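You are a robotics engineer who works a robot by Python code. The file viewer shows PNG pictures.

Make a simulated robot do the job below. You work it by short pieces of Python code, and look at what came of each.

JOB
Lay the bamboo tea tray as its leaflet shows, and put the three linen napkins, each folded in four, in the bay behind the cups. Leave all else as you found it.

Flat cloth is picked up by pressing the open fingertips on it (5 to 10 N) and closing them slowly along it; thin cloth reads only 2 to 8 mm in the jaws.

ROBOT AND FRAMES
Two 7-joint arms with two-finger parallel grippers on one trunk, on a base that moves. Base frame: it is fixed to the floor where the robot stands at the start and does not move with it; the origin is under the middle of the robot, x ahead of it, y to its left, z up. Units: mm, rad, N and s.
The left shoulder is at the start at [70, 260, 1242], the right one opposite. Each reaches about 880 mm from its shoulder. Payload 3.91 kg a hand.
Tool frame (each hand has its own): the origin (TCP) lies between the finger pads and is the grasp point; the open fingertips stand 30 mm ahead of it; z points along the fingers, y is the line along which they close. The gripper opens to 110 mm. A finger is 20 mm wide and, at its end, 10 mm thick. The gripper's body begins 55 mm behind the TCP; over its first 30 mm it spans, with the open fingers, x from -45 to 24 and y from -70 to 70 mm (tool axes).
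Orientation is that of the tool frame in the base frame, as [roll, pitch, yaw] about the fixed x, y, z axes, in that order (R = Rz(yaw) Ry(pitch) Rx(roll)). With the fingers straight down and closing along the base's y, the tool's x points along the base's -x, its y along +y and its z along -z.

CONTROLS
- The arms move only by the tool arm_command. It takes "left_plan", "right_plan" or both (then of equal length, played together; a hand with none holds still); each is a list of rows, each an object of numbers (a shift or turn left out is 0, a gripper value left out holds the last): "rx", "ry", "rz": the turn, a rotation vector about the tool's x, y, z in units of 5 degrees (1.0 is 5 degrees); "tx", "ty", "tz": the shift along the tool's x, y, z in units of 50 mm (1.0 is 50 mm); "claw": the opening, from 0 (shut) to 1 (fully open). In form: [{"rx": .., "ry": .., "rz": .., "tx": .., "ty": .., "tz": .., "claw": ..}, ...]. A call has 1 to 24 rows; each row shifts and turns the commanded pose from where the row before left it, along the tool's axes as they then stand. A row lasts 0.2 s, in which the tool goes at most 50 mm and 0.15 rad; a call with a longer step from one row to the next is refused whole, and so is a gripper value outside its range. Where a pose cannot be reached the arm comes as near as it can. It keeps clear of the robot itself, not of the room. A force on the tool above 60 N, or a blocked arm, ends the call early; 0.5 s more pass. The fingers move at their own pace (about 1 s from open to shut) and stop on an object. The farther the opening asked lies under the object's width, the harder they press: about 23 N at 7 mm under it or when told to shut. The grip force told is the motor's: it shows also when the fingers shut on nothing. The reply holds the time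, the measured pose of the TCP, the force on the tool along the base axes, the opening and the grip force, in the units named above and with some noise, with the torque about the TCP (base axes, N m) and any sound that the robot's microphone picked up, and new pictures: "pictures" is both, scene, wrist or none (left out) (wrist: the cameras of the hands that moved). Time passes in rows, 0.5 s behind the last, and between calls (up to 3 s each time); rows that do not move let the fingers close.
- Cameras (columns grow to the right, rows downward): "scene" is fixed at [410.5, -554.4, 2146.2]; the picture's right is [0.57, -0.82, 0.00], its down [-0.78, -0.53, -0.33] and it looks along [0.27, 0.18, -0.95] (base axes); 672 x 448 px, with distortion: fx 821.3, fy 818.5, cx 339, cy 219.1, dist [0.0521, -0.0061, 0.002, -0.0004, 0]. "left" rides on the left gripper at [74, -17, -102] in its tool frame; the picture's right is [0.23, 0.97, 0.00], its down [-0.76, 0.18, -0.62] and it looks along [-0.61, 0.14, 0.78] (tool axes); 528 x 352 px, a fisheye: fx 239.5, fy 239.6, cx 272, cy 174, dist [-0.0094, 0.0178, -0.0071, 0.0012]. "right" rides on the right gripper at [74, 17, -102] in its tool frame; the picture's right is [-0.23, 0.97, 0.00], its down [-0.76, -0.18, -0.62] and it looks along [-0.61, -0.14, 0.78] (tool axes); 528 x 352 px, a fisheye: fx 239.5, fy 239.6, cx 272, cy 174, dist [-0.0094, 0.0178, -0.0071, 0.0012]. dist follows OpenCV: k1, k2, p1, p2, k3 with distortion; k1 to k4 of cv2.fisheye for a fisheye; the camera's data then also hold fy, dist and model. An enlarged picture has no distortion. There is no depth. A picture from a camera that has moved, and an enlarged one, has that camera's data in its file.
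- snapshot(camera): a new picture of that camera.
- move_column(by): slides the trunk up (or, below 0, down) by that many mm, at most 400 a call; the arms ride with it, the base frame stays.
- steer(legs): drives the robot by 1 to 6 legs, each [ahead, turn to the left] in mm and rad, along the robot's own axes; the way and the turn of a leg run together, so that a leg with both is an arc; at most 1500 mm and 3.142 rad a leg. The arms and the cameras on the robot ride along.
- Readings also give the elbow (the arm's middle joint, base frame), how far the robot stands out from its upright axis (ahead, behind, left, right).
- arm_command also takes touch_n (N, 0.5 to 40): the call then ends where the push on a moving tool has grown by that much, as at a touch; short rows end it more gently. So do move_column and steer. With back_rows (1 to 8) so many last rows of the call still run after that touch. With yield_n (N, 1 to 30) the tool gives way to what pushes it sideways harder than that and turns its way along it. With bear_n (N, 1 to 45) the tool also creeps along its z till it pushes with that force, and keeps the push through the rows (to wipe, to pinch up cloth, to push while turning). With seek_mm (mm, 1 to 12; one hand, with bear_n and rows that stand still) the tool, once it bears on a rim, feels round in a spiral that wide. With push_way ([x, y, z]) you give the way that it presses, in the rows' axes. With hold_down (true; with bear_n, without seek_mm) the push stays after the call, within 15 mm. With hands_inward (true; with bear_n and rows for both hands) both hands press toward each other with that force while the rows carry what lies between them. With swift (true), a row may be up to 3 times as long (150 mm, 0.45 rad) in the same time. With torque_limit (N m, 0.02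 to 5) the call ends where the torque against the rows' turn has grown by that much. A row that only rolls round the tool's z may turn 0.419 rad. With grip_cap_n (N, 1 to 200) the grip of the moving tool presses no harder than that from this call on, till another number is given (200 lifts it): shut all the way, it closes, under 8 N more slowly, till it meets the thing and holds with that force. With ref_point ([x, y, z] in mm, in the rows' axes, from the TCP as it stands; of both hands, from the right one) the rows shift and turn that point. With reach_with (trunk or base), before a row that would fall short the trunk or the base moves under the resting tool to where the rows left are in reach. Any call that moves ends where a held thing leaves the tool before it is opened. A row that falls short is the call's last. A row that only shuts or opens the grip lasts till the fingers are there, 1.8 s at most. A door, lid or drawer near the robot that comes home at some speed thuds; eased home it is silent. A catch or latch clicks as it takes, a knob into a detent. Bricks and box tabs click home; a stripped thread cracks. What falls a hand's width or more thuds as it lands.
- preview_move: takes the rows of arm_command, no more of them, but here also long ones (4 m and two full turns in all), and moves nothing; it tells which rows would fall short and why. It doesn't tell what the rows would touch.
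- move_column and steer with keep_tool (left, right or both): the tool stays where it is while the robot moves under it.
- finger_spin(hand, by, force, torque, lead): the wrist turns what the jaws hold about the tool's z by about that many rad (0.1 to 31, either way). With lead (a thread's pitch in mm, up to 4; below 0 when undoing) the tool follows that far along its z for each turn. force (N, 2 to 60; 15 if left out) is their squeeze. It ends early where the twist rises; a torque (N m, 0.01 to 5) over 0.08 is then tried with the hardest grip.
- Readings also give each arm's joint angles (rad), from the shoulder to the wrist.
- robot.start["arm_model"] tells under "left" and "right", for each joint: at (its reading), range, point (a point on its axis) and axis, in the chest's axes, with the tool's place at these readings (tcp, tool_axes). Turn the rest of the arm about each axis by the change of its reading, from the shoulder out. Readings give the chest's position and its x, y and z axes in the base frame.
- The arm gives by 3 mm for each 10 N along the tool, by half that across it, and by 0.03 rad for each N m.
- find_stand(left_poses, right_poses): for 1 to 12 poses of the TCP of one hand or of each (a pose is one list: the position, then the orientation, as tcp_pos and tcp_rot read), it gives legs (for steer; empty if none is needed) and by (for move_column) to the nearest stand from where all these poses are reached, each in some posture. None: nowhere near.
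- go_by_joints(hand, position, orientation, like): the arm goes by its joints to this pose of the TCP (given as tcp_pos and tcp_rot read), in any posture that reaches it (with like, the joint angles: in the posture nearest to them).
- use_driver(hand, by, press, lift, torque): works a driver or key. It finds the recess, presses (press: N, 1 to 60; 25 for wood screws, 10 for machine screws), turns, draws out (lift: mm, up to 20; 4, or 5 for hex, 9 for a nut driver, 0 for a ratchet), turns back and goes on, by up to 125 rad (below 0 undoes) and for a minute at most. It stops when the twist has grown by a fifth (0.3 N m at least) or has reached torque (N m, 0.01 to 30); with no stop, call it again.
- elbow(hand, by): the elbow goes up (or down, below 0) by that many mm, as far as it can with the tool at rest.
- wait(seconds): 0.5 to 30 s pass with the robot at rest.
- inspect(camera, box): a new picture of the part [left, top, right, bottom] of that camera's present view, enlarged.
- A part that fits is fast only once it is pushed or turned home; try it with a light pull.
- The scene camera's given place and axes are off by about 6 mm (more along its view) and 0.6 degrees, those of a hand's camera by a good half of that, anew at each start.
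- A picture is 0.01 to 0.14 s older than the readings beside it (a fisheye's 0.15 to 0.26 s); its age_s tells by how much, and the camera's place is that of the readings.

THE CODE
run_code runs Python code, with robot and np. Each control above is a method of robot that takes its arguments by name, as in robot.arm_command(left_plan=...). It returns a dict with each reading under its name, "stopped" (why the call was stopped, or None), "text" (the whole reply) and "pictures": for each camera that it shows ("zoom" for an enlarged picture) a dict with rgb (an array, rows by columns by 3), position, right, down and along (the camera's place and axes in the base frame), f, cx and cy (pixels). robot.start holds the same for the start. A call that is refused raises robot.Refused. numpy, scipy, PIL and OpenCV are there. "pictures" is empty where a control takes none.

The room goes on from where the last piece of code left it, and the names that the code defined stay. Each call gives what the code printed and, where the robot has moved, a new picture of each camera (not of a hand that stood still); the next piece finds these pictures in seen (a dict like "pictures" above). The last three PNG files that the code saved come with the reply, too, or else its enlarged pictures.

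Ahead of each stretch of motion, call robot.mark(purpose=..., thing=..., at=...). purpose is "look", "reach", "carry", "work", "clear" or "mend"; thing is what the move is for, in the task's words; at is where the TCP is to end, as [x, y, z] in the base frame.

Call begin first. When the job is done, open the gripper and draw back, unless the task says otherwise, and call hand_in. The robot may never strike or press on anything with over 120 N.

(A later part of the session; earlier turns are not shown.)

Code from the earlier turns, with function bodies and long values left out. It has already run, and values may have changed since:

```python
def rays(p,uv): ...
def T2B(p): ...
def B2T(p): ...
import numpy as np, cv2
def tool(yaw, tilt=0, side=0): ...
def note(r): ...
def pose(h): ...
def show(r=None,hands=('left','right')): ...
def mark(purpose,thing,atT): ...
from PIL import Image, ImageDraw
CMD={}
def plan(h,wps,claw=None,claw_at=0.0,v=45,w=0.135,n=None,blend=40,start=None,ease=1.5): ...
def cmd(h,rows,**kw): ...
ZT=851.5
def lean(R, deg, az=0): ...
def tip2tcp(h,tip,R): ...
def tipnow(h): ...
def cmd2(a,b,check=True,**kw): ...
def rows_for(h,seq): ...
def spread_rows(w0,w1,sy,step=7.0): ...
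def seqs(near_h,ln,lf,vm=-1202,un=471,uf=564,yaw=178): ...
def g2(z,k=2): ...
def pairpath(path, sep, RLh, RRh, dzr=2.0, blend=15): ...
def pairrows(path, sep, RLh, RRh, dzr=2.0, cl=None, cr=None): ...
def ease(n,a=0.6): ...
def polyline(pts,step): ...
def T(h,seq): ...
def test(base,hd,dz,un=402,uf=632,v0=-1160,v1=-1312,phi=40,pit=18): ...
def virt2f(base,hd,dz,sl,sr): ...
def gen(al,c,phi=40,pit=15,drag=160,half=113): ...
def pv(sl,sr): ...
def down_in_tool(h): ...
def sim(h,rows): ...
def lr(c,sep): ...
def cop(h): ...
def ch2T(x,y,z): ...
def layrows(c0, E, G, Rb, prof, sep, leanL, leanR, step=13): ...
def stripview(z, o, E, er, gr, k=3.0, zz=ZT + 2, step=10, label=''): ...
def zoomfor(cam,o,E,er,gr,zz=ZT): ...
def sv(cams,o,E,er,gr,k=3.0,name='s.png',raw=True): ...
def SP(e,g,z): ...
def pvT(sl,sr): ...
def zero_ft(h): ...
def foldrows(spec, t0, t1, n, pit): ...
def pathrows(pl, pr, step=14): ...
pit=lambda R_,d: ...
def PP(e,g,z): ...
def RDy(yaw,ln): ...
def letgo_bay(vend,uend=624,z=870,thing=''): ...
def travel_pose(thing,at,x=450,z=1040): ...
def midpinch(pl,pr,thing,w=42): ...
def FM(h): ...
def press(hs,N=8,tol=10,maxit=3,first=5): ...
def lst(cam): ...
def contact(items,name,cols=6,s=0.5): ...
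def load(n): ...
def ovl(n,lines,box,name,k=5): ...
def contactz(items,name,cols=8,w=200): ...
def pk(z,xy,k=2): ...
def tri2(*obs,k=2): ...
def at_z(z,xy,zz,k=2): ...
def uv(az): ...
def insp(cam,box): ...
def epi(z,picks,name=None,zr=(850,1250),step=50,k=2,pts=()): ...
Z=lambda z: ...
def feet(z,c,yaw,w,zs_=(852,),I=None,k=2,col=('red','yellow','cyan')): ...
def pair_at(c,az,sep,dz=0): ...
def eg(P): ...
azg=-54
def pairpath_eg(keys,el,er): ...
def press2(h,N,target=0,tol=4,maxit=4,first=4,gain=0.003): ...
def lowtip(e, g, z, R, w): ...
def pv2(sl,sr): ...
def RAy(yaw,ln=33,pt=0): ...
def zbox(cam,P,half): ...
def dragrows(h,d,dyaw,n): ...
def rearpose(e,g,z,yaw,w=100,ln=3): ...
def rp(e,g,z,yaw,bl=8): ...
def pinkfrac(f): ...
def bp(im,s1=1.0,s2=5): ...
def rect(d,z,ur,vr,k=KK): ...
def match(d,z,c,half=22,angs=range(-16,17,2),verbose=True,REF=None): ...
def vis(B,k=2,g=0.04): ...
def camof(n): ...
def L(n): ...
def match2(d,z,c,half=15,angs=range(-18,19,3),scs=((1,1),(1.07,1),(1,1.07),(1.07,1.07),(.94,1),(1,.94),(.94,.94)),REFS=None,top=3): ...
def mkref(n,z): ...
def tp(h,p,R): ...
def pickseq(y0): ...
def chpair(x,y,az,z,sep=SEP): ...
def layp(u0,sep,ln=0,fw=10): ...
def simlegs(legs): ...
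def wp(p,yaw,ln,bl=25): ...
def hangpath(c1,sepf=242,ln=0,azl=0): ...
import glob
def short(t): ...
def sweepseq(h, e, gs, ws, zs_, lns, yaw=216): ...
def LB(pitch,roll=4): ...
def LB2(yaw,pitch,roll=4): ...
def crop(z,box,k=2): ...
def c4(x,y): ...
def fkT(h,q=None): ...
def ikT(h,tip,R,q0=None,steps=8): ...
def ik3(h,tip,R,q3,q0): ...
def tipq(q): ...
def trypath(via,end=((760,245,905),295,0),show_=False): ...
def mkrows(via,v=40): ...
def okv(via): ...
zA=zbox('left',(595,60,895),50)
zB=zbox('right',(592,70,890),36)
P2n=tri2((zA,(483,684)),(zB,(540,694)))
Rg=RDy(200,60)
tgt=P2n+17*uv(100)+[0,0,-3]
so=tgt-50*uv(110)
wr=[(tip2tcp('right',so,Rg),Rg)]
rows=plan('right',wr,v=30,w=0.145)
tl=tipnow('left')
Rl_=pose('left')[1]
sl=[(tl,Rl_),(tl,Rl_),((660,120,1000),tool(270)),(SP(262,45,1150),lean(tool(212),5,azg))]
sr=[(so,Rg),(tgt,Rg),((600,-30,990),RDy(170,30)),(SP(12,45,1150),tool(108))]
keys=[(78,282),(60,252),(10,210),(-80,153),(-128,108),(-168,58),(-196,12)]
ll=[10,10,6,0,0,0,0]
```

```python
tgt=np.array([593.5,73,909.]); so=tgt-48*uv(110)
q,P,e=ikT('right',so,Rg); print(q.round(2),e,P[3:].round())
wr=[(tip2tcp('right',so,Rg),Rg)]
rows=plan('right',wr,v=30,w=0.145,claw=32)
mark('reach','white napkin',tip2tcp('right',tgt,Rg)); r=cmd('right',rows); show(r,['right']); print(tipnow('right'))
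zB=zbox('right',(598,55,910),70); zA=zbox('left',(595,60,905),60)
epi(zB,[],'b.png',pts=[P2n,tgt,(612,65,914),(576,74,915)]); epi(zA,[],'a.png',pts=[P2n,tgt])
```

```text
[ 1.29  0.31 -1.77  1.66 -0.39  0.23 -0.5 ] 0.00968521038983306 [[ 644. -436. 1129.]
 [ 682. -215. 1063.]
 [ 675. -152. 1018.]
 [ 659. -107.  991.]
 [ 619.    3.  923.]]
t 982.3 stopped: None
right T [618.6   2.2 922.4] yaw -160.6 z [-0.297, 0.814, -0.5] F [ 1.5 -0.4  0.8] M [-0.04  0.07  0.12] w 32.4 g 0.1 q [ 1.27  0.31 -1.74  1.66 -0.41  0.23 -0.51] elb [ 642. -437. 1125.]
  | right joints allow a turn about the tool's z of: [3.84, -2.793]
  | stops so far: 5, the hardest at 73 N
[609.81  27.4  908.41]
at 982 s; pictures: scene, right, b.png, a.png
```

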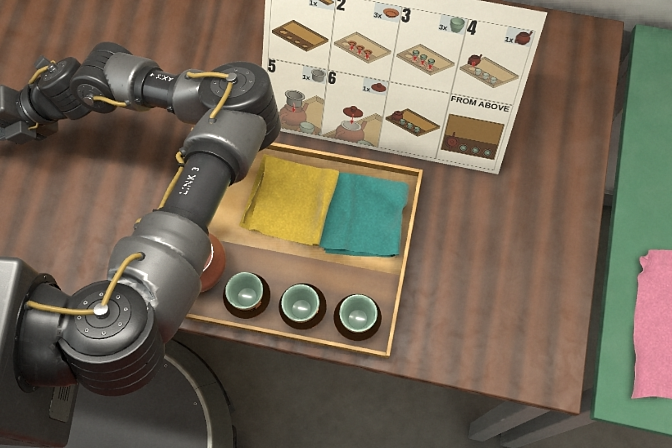

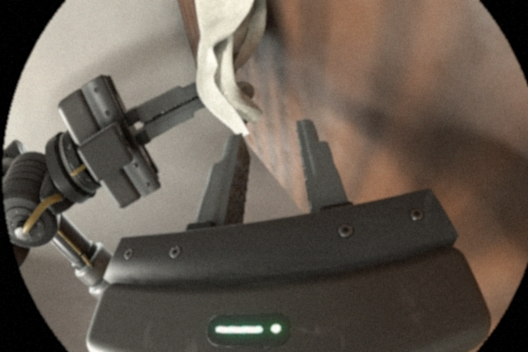

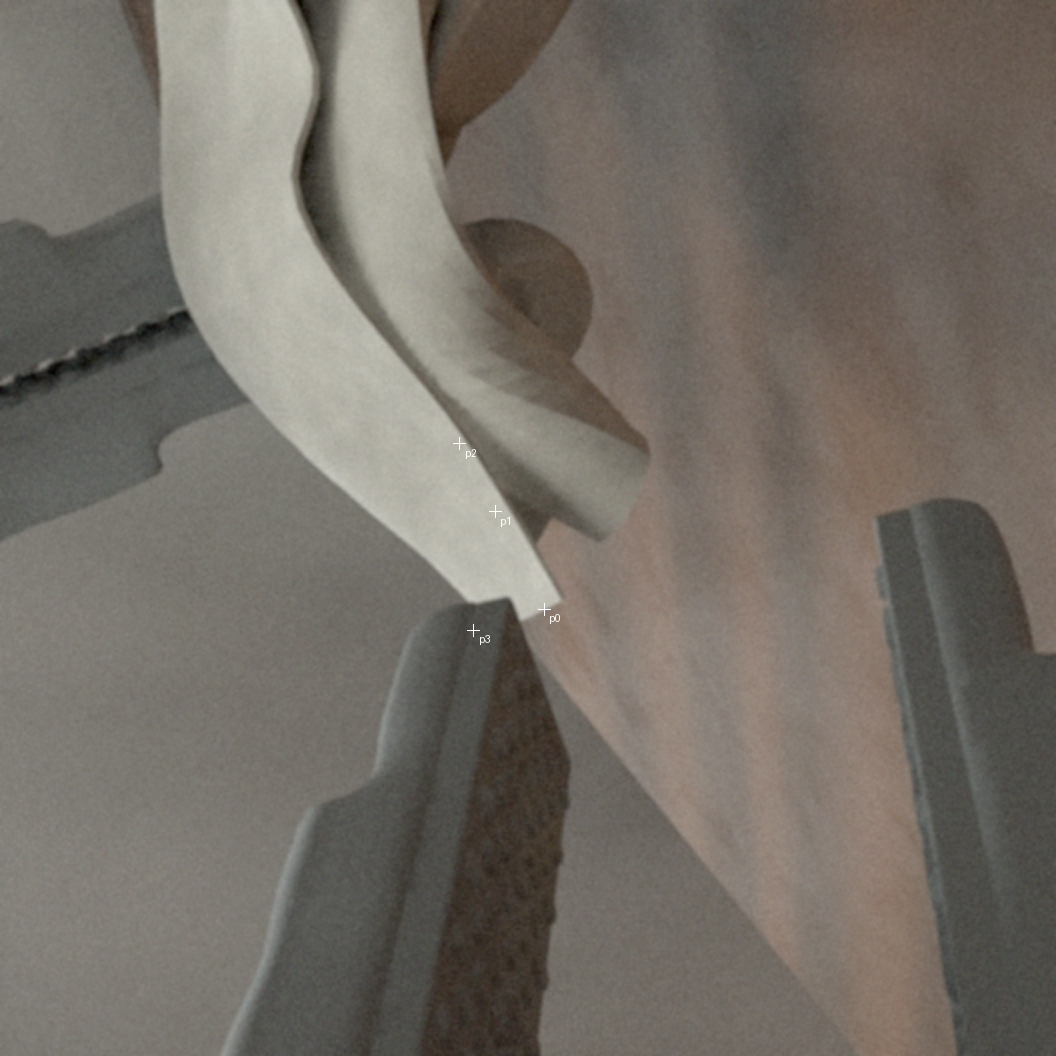

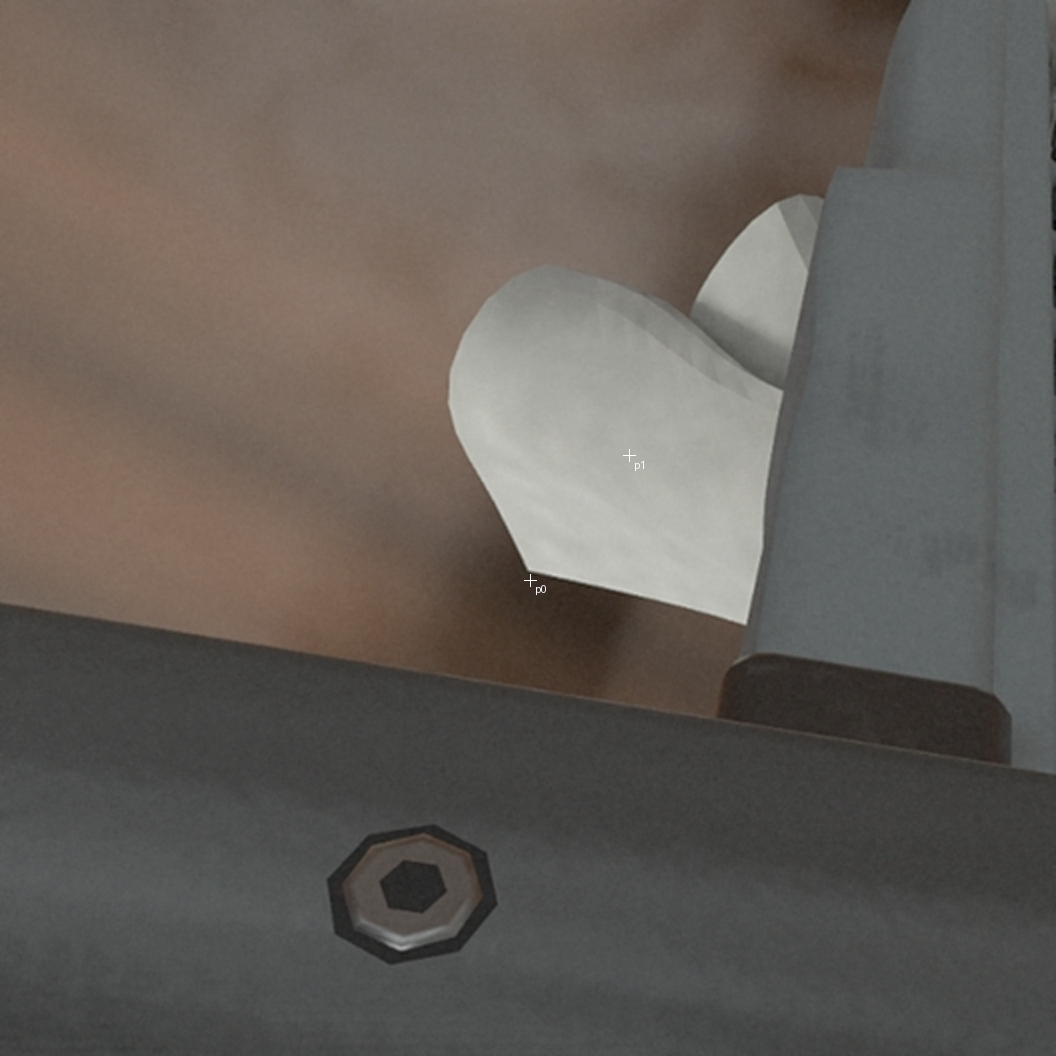

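```python
P2n=tri2((zA,(528,570)),(zB,(562,600)))
h3=tri2((zA,(745,624)),(zB,(455,425)))
epi(zB,[(zA,(693,315)),(zA,(800,195)),(zA,(745,624)),(zA,(630,455)),(zA,(548,265)),(zA,(449,395))],'b.png',zr=(860,940),step=10)
```

```text
[593.4  55.5 909.9] [0.4 0.4]
[612.4  66.2 913.6] [0.8 0.8]
at 982 s; pictures: b.png
```

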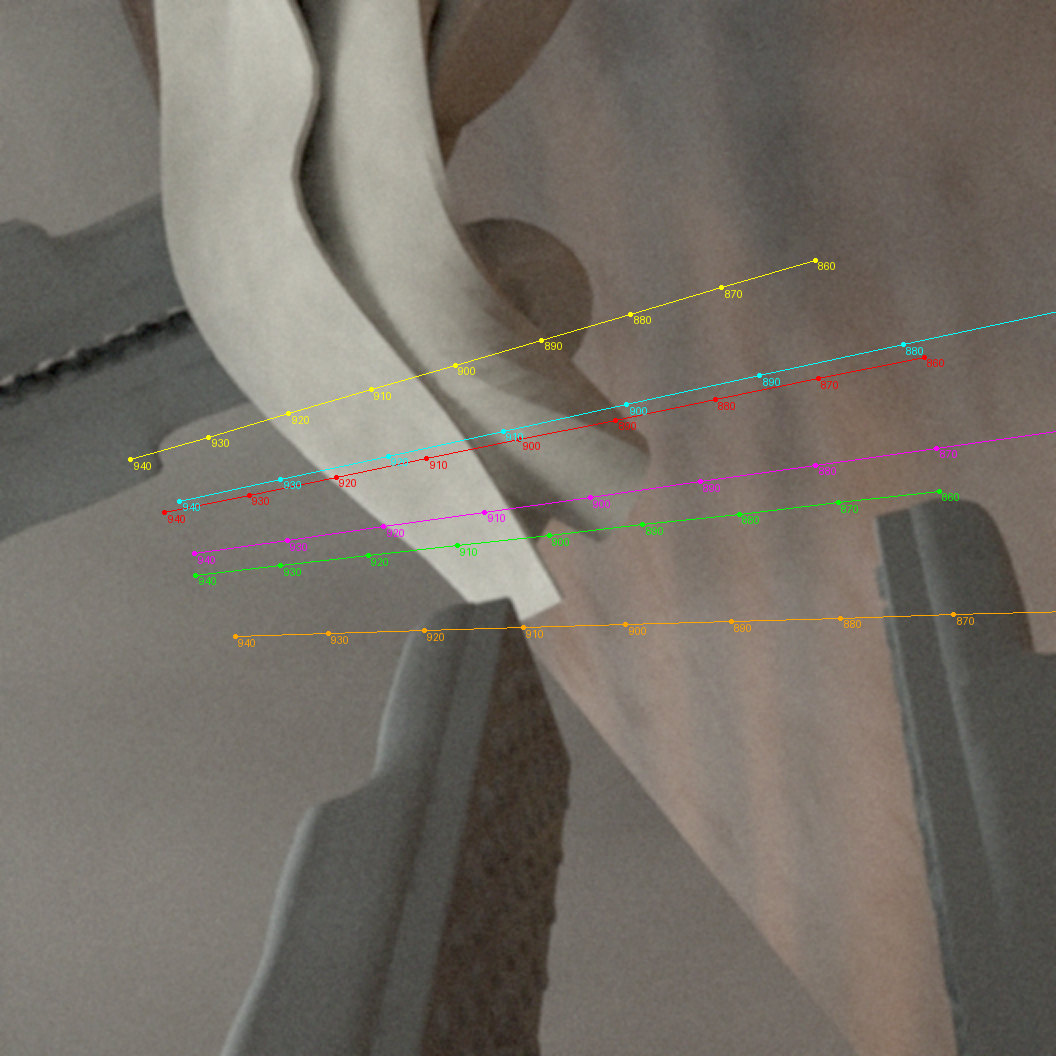

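```python
import json,os
fs=sorted(glob.glob('pics/*_zoom.json'),key=lambda f:int(os.path.basename(f).split('_')[0]))[-6:]
olds=[]
for f in fs:
    d=load(os.path.basename(f)[:-5]); print(f,B2T(d['position']).round(),d['f']); olds.append(d)
zBo=dict(olds[-3],cam='right')
tri2((zBo,(540,694)),(zB,(562,600)))
tri2((zBo,(553,655)),(zB,(603,540)))
tri2((zBo,(445,518)),(zB,(648,452)))
```

```text
pics/2328_zoom.json [ 157. -672. 2146.] 1674.6
pics/2333_zoom.json [ 633. -155. 1025.] 739.2
pics/2336_zoom.json [ 553.  185. 1044.] 1155.2
pics/2338_zoom.json [ 633. -155. 1025.] 1707.5
pics/2344_zoom.json [721. -63. 957.] 796.5
pics/2346_zoom.json [ 553.  185. 1044.] 935.7
[593.3  56.8 910.4] [1.1 1.1]
[590.9  65.1 901.6] [2. 2.]
[600.3  64.5 893.3] [0.8 0.8]
at 982 s; pictures: none, as the robot has not moved
```

```python
tgt=np.array([595.,74,911.3])
wr=[(tip2tcp('right',tgt-34*uv(110),Rg),Rg,6),(tip2tcp('right',tgt,Rg),Rg)]
rows=plan('right',wr,v=9,claw=16)
r=cmd('right',rows); show(r,['right']); print(tipnow('right'))
zB=zbox('right',tipnow('right'),60); zA=zbox('left',(595,70,905),60)
Image.fromarray(g2(zB)).save('b.png'); Image.fromarray(g2(zA)).save('a.png')
```

```text
t 984.0 stopped: None
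right T [603.4  49.4 925.7] yaw -160.6 z [-0.297, 0.814, -0.5] F [ 1.4 -0.6  1. ] M [-0.07  0.06  0.11] w 16.4 g 0.1 q [ 1.26  0.2  -1.73  1.61 -0.42  0.17 -0.47] elb [ 643. -395. 1119.]
  | right joints allow a turn about the tool's z of: [3.84, -2.967]
  | stops so far: 5, the hardest at 73 N
[594.52  74.66 911.71]
at 984 s; pictures: scene, right, b.png, a.png
```

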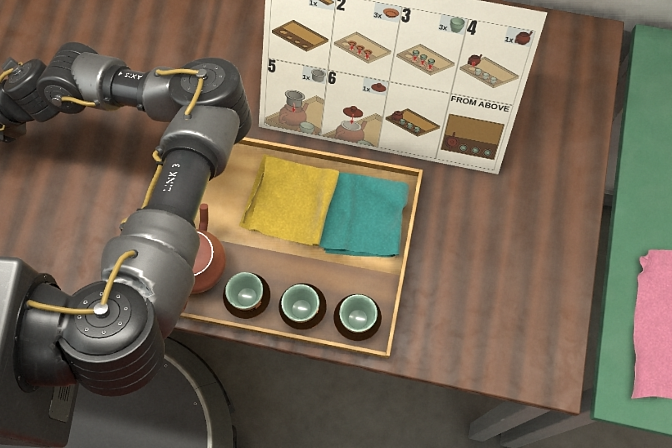

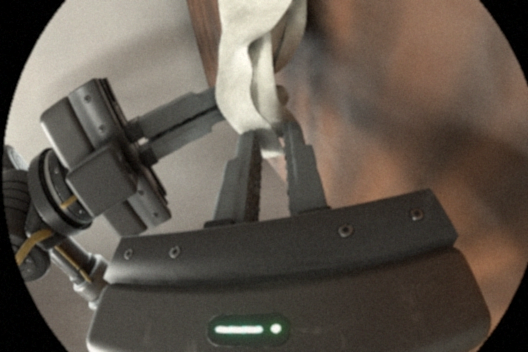

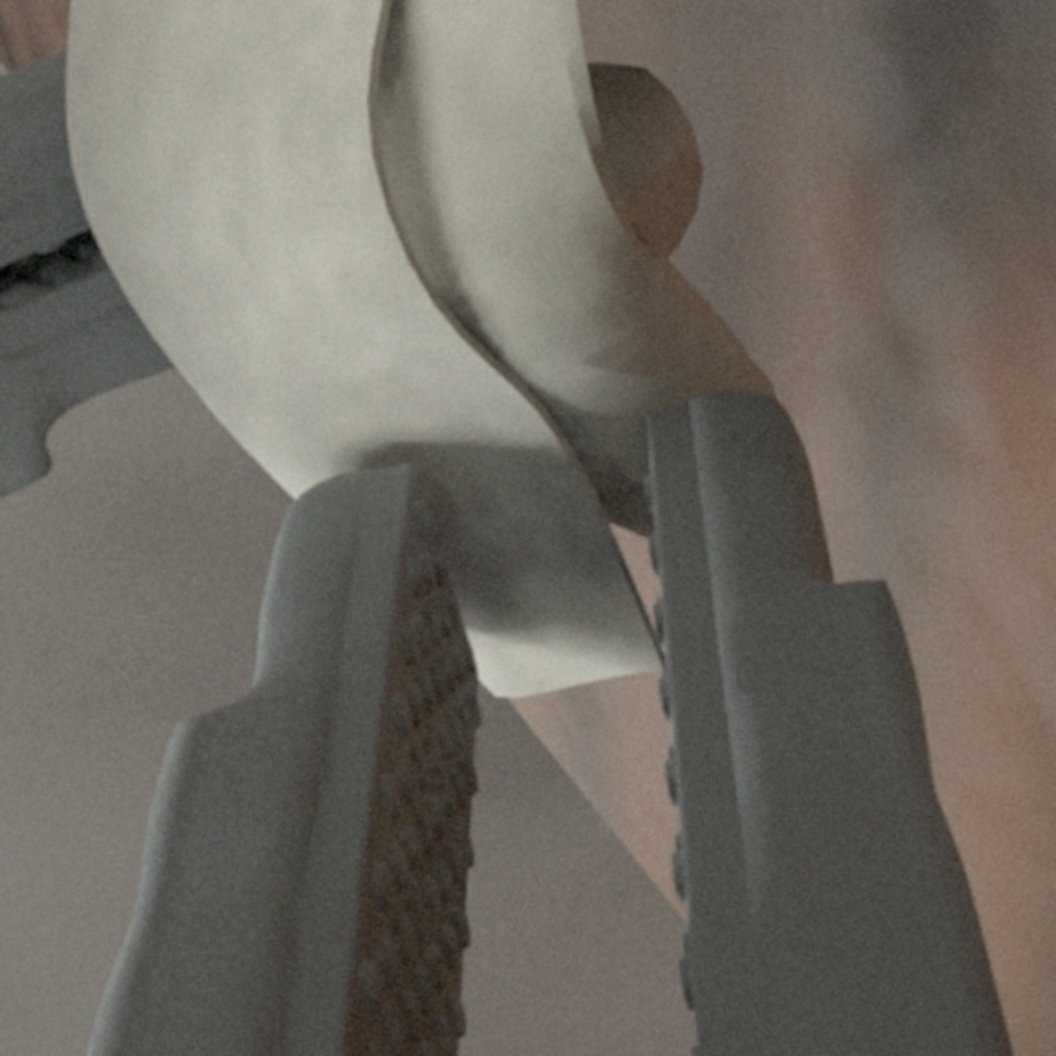

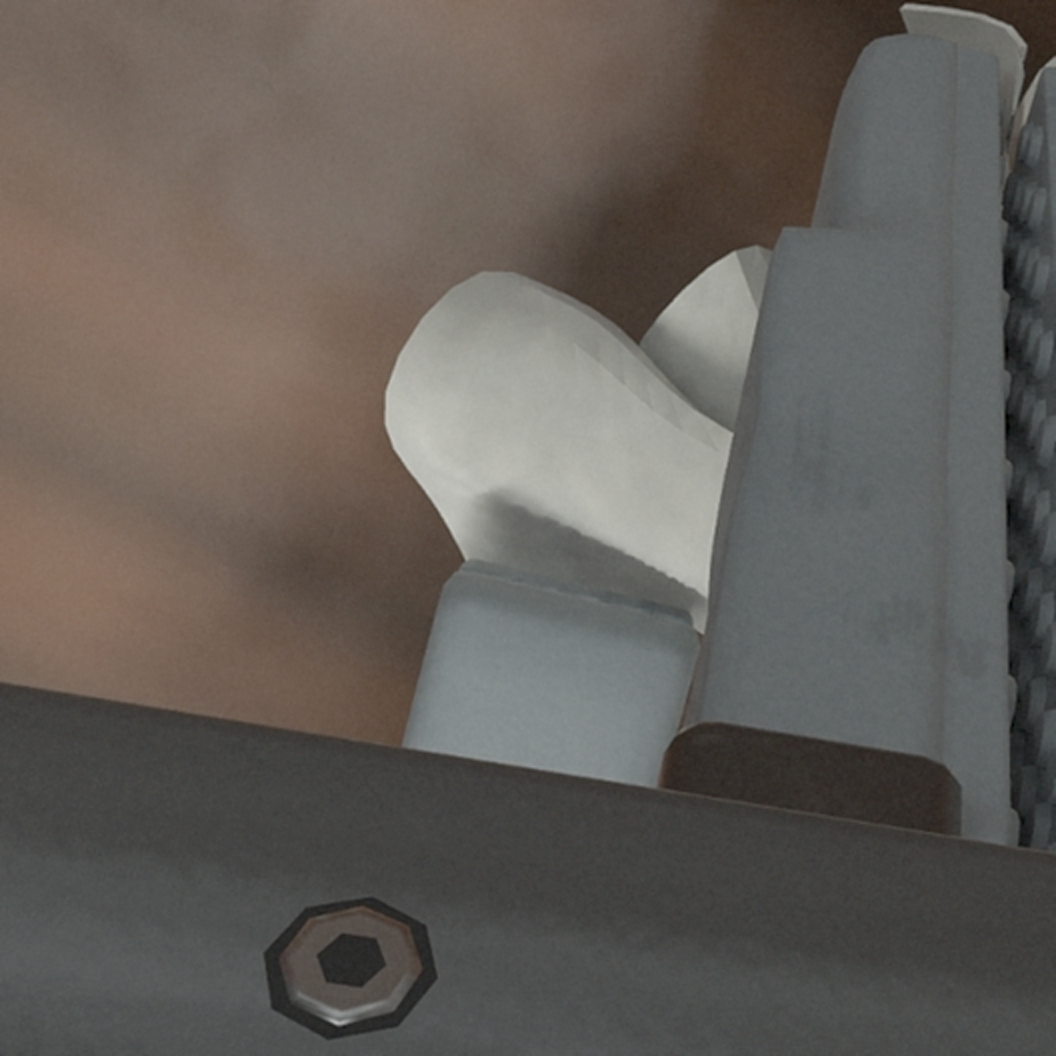

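```python
def ray_tool(z,xy,h,xs):
    p,uv_=pk(z,xy,2); d=rays(p,uv_)[0]; R=pose(h)[1]; o=T2B(tipnow(h)); a=R.T@(p['position']-o); b=R.T@d
    return [(a+b*(x-a[0])/b[0]).round(1) for x in xs]
for nm,xy in (('corner',(660,668)),('hem a',(612,530)),('hem b',(570,445)),('hem c',(500,360)),('low',(650,535)),('upper tip',(408,466)),('lower tip',(650,418)),('upper far',(478,675))): print(nm,ray_tool(zB,xy,'right',(-12,-6,0,10)))
p,uv_=pk(zA,(702,632),2); d=rays(p,uv_)[0]; R=pose('right')[1]; o=T2B(tipnow('right'))
print([(R.T@(p['position']+d*(zz-p['position'][2])/d[2]-o)).round(1) for zz in (908,912,916)])
```

```text
corner [array([-12. ,   7. ,  -0.8]), array([-6. ,  7.9, -9.6]), array([  0. ,   8.7, -18.4]), array([ 10. ,  10.1, -33.2])]
hem a [array([-12. ,   3.7,  22.4]), array([-6. ,  4.7, 12. ]), array([0. , 5.8, 1.6]), array([ 10. ,   7.6, -15.8])]
hem b [array([-12. ,  -0. ,  40.1]), array([-6. ,  1.3, 28.5]), array([-0. ,  2.6, 16.9]), array([10. ,  4.8, -2.5])]
hem c [array([-12. ,  -7.5,  62.5]), array([-6. , -5.7, 49.4]), array([ 0. , -3.9, 36.2]), array([10. , -0.8, 14.4])]
low [array([-12. ,   7.1,  20.1]), array([-6. ,  7.9,  9.9]), array([ 0. ,  8.8, -0.4]), array([ 10. ,  10.1, -17.5])]
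upper tip [array([-12. , -16.6,  43.1]), array([ -6. , -14.2,  31.3]), array([  0. , -11.7,  19.5]), array([10. , -7.7, -0.2])]
lower tip [array([-12.,   8.,  42.]), array([-6. ,  8.8, 30.3]), array([ 0. ,  9.5, 18.6]), array([10. , 10.8, -1. ])]
upper far [array([-12. ,  -8.3,   3.5]), array([-6. , -6.4, -5.6]), array([  0. ,  -4.5, -14.7]), array([ 10. ,  -1.4, -30. ])]
[array([13.1,  9. , -8.3]), array([12.6,  3.6, -7. ]), array([12.1, -1.8, -5.6])]
at 984 s; pictures: none, as the robot has not moved
```

```python
t=tipnow('right'); Rr_=pose('right')[1]
rows=rows_for('right',[(t+2.5*uv(108)+Z(1),Rr_),(t+5*uv(108)+Z(2),Rr_),(t+5*uv(108)+Z(2),Rr_)]); rows[0]['claw']=9/110; rows[2]['claw']=0
r=note(robot.arm_command(right_plan=rows+[{},{}])); CMD.pop('right',None); show(r)
zB=zbox('right',tipnow('right'),60); zA=zbox('left',(595,80,905),60)
Image.fromarray(np.hstack([g2(zB,1.5),g2(zA,1.5)])).save('a.png')
```

```text
t 990.2 stopped: None
left T [598.5 126.  941.4] yaw -64.9 z [-0.004, 0.004, -1.0] F [ 0.2  0.  -0.6] M [-0.   -0.01  0.  ] w 1.9 g 22.9 q [ 1.78  0.54 -2.01  2.1  -1.2  -0.01  1.84] elb [ 535.  333. 1295.]
right T [602.4  53.9 928. ] yaw -160.3 z [-0.296, 0.814, -0.5] F [ 1.2 -0.4  0.7] M [-0.04  0.08  0.1 ] w 1.8 g 5.6 q [ 1.26  0.19 -1.72  1.61 -0.42  0.16 -0.47] elb [ 644. -391. 1120.]
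  | right joints allow a turn about the tool's z of: [3.84, -2.967]
  | stops so far: 5, the hardest at 73 N
at 990 s; pictures: scene, right, a.png
```

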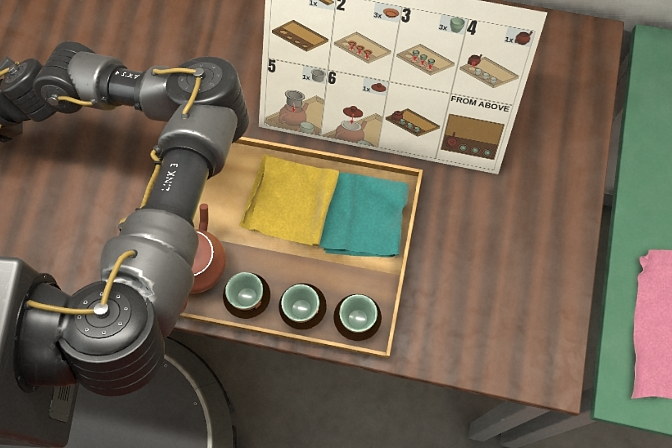

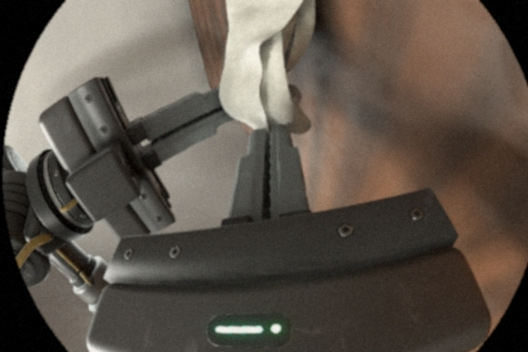

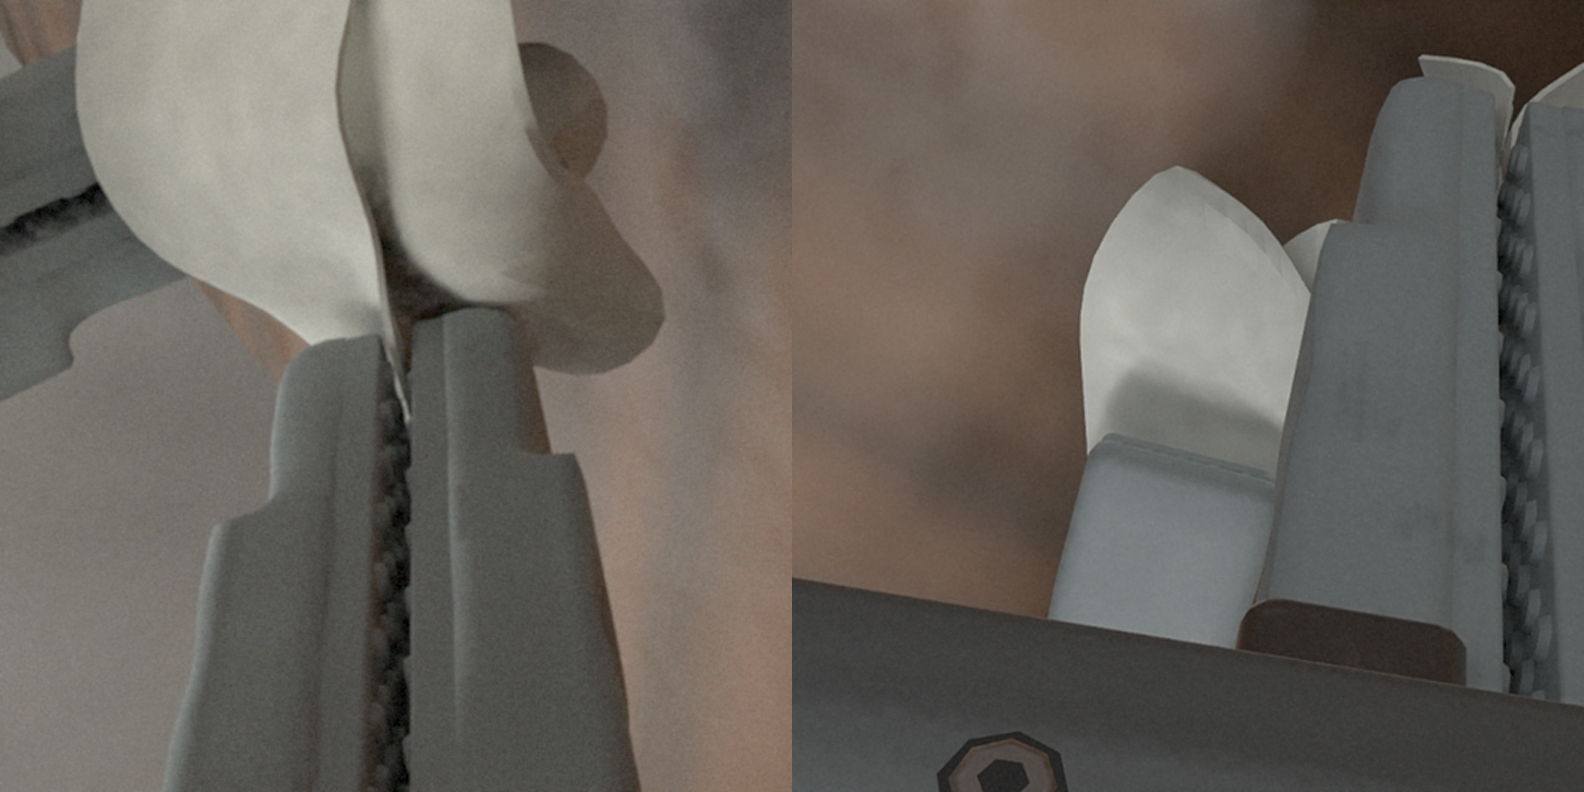

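```python
tl=tipnow('left'); tr=tipnow('right')
pl=[(tl,pose('left')[1]),((618,122,950),tool(288)),((680,88,1020),tool(262))]
pr=[(tr,pose('right')[1]),((596,30,948),RDy(190,52)),((602,-42,1020),RDy(158,32))]
pl=[(np.array(p,float),R) for p,R in pl]; pr=[(np.array(p,float),R) for p,R in pr]
a,b=pathrows(pl,pr,step=14); mx=max(np.linalg.norm([x['rx'],x['ry'],x['rz']]) for x in a+b)*0.0873; print(len(a),mx)
zero_ft('left'); zero_ft('right')
mark('carry','white napkin',tip2tcp('right',SP(12,45,1150),tool(108))); r=cmd2(a,b)
zl=insp('left',[130,20,430,260]); zr=insp('right',[130,0,430,240]); Image.fromarray(np.hstack([g2(zl,1.6),g2(zr,1.6)])).save('a.png')
zs=insp('scene',[0,0,130,190]); Image.fromarray(g2(zs,1.5)).save('b.png')
```

```text
12 0.10114763815415576
t 993.1 stopped: None
left T [ 679.3   87.7 1050.2] yaw -98.1 z [-0.001, -0.002, -1.0] F [ 0.   0.1 -0.8] M [-0.04 -0.01  0.  ] w 1.8 g 23.6 q [ 2.02  0.37 -2.02  1.81 -1.2   0.34  1.16] elb [ 540.  274. 1383.]
right T [ 596.   -57.3 1044.4] yaw 157.9 z [0.197, 0.492, -0.848] F [ 0.7 -0.1  0.1] M [0.01 0.1  0.03] w 1.8 g 5.8 q [ 1.79  0.19 -1.69  2.21 -1.04 -0.32  0.91] elb [ 654. -390. 1318.]
  | left joints allow a turn about the tool's z of: [4.189, -1.92]
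  | right joints allow a turn about the tool's z of: [2.094, -3.84]
  | stops so far: 5, the hardest at 73 N
at 993 s; pictures: scene, right, left, a.png, b.png
```

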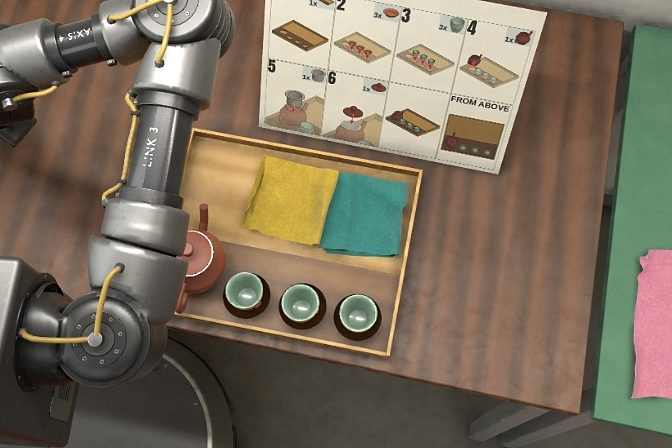

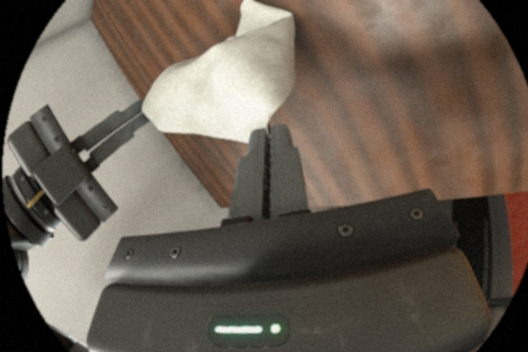

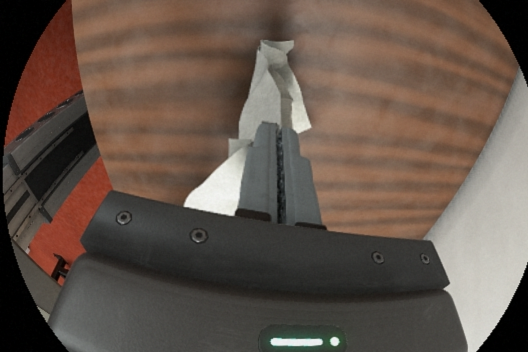

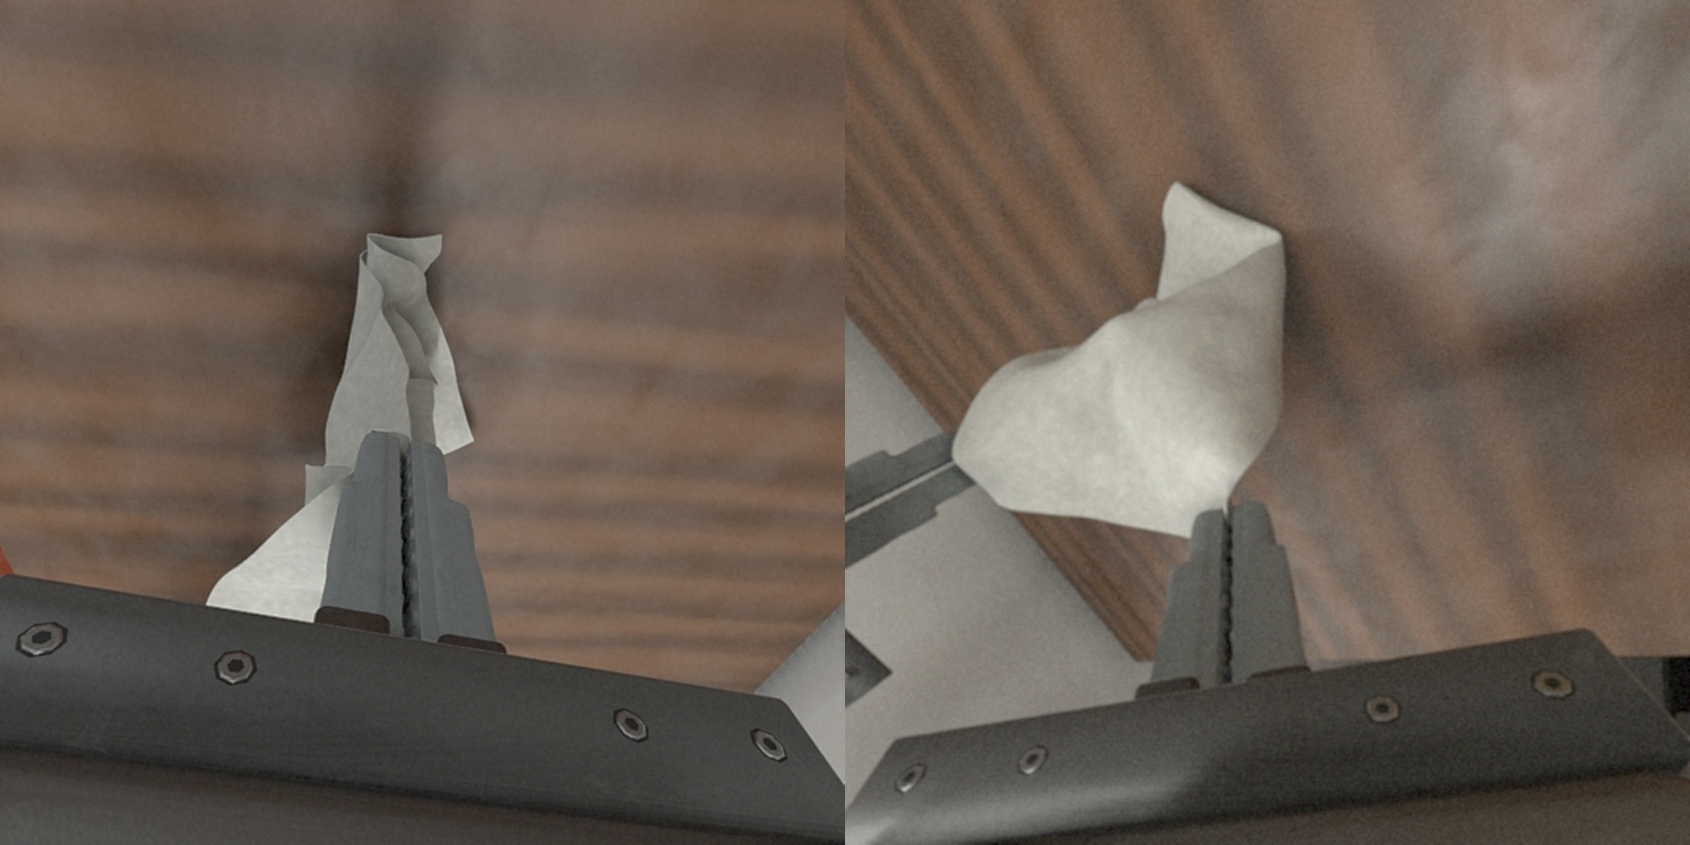

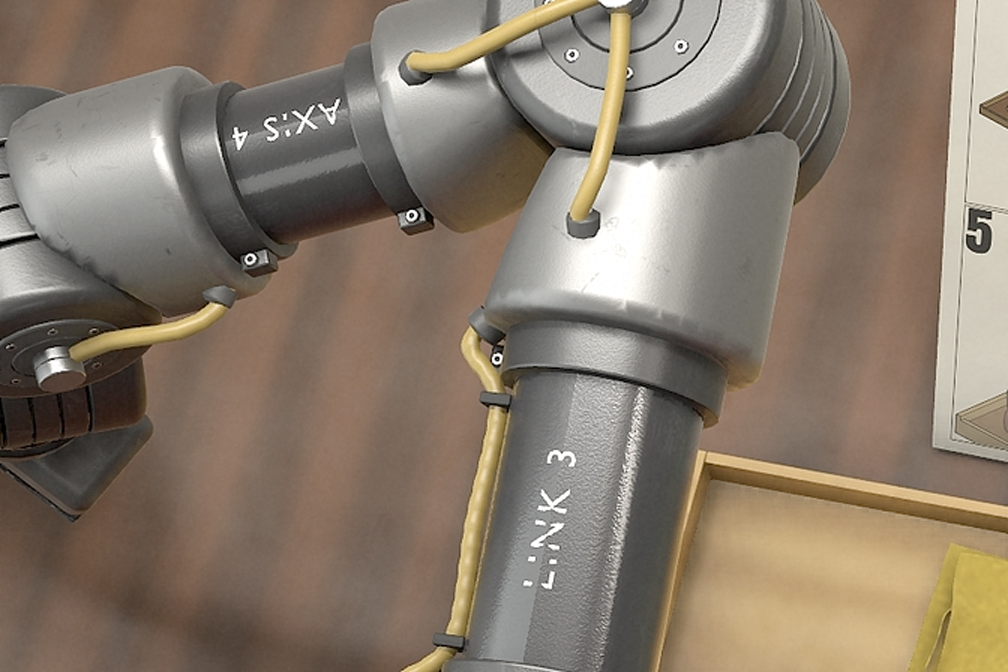

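```python
import linecache, inspect as _i
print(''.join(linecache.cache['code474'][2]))
print(tipnow('left'),tipnow('right'))
zl=insp('left',[130,0,430,260]); zr=insp('right',[130,0,430,260]); 
Image.fromarray(g2(zl,1.5)).save('a.png'); Image.fromarray(g2(zr,1.5)).save('b.png')
zs=insp('scene',[0,0,220,260]); Image.fromarray(g2(zs,1.5)).save('c.png')
```

```text
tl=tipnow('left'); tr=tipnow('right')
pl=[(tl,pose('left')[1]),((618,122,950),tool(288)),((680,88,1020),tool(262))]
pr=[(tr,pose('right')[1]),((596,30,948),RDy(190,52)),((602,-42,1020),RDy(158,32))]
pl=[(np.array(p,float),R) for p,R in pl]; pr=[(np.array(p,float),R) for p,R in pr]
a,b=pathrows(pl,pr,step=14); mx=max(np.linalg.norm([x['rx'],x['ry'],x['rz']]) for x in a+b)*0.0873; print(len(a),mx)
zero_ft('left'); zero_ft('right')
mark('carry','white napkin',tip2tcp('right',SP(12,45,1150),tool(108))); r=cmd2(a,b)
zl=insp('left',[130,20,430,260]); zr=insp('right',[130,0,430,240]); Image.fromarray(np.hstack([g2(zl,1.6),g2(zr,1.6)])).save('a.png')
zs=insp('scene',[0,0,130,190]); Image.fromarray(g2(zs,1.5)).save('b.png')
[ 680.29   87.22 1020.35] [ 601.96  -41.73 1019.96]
at 993 s; pictures: a.png, b.png, c.png
```

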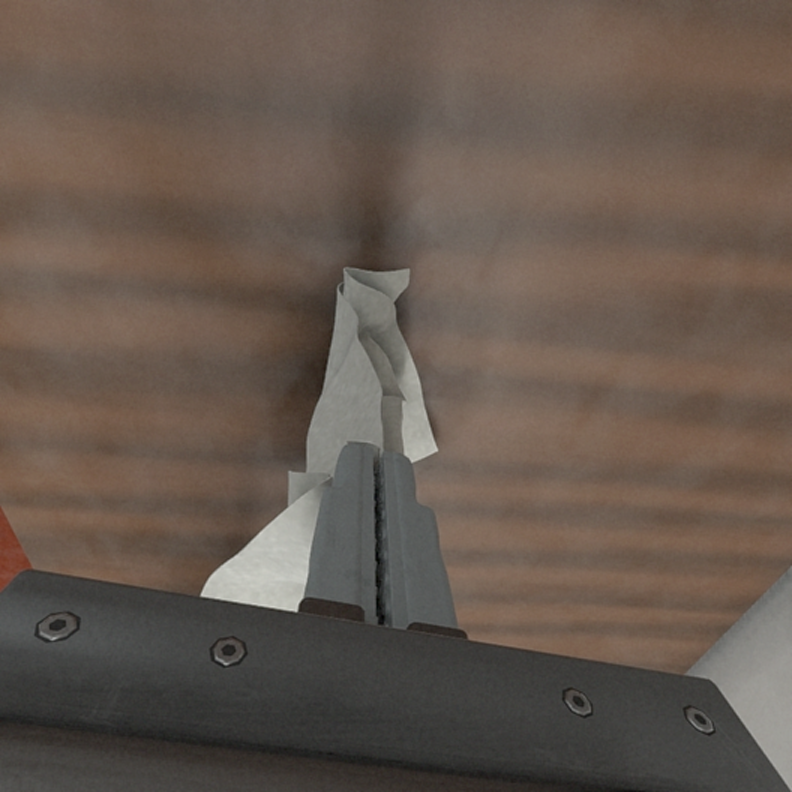

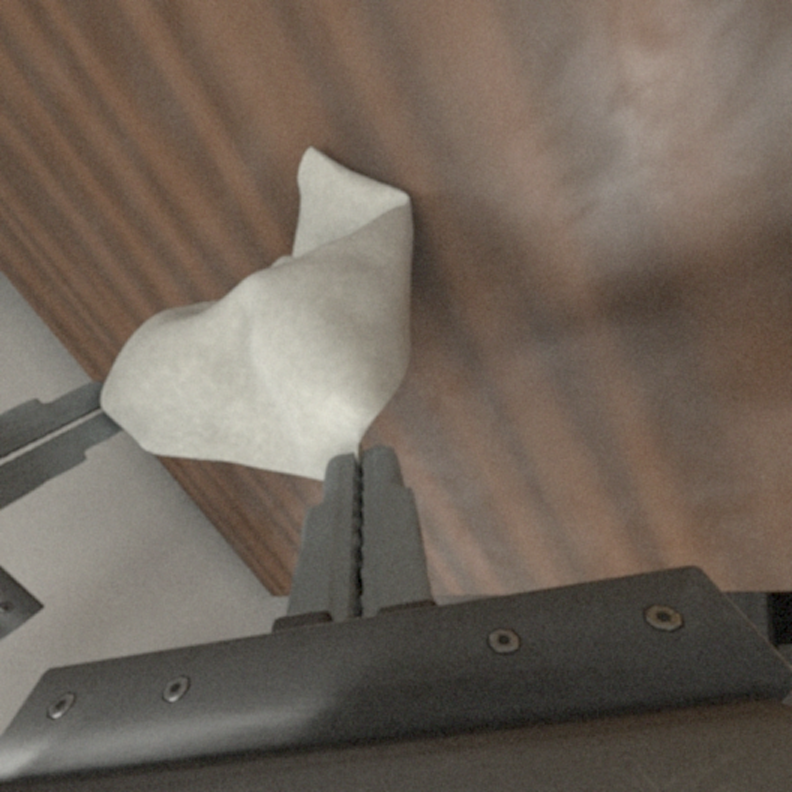

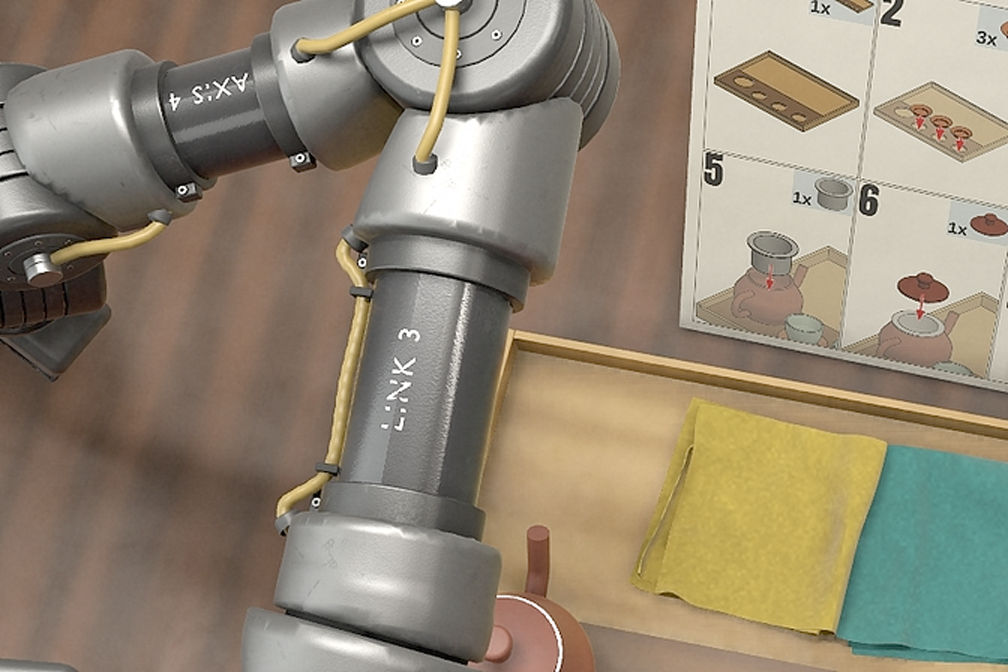

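```python
tl=tipnow('left'); tr=tipnow('right')
RLh=lean(tool(212),5,azg); RRh=tool(108)
c0=(tl+tr)/2; c1=SP(12+82,45,1150)
pl=[(tl,pose('left')[1])]; pr=[(tr,pose('right')[1])]
for s,az,sep,zf,yl,yr,lnr in ((0.3,52,156,0.5,247,143,20),(0.65,44,160,0.85,230,125,9),(1,36,164,1,212,108,0)):
    c=c0+(c1-c0)*s; c[2]=c0[2]+(c1[2]-c0[2])*zf
    a,b=pair_at(c,az,sep); pl.append((a,lean(tool(yl),5*s,azg))); pr.append((b,RDy(yr,lnr)))
a,b=pathrows(pl,pr,step=17); mx=max(np.linalg.norm([x['rx'],x['ry'],x['rz']]) for x in a+b)*0.0873; print(len(a),mx)
mark('carry','white napkin',tip2tcp('right',SP(12,45,1150),RRh)); r=cmd2(a+[{}],b+[{}]); print(eg(tipnow('left')),eg(tipnow('right')))
zl=insp('left',[130,20,430,260]); zr=insp('right',[130,0,430,240]); Image.fromarray(np.hstack([g2(zl,1.6),g2(zr,1.6)])).save('a.png')
zs=zbox('scene',SP(110,45,1000),110); Image.fromarray(g2(zs,1.5)).save('b.png')
```

```text
14 0.09004522831435514
t 996.7 stopped: None
left T [ 736.1  -77.2 1179.1] yaw -148.0 z [0.057, -0.073, -0.996] F [ 0.   0.1 -0.8] M [-0.02 -0.    0.  ] w 1.8 g 23.0 q [ 2.23 -0.06 -2.04  1.34 -1.13  0.72  0.31] elb [ 531.  112. 1458.]
right T [ 605.6 -176.5 1179.4] yaw 108.1 z [0.004, -0.001, -1.0] F [ 0.7 -0.2 -0.5] M [ 0.03  0.1  -0.01] w 1.8 g 5.6 q [ 2.3   0.25 -1.79  2.03 -1.21  0.61  1.62] elb [ 572. -422. 1483.]
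  | left joints allow a turn about the tool's z of: [3.665, -2.793]
  | right joints allow a turn about the tool's z of: [1.396, -4.712]
  | stops so far: 5, the hardest at 73 N
[ 176.1   44.9 1149.4] [  12.1   44.3 1150.4]
at 998 s; pictures: scene, right, left, a.png, b.png
```

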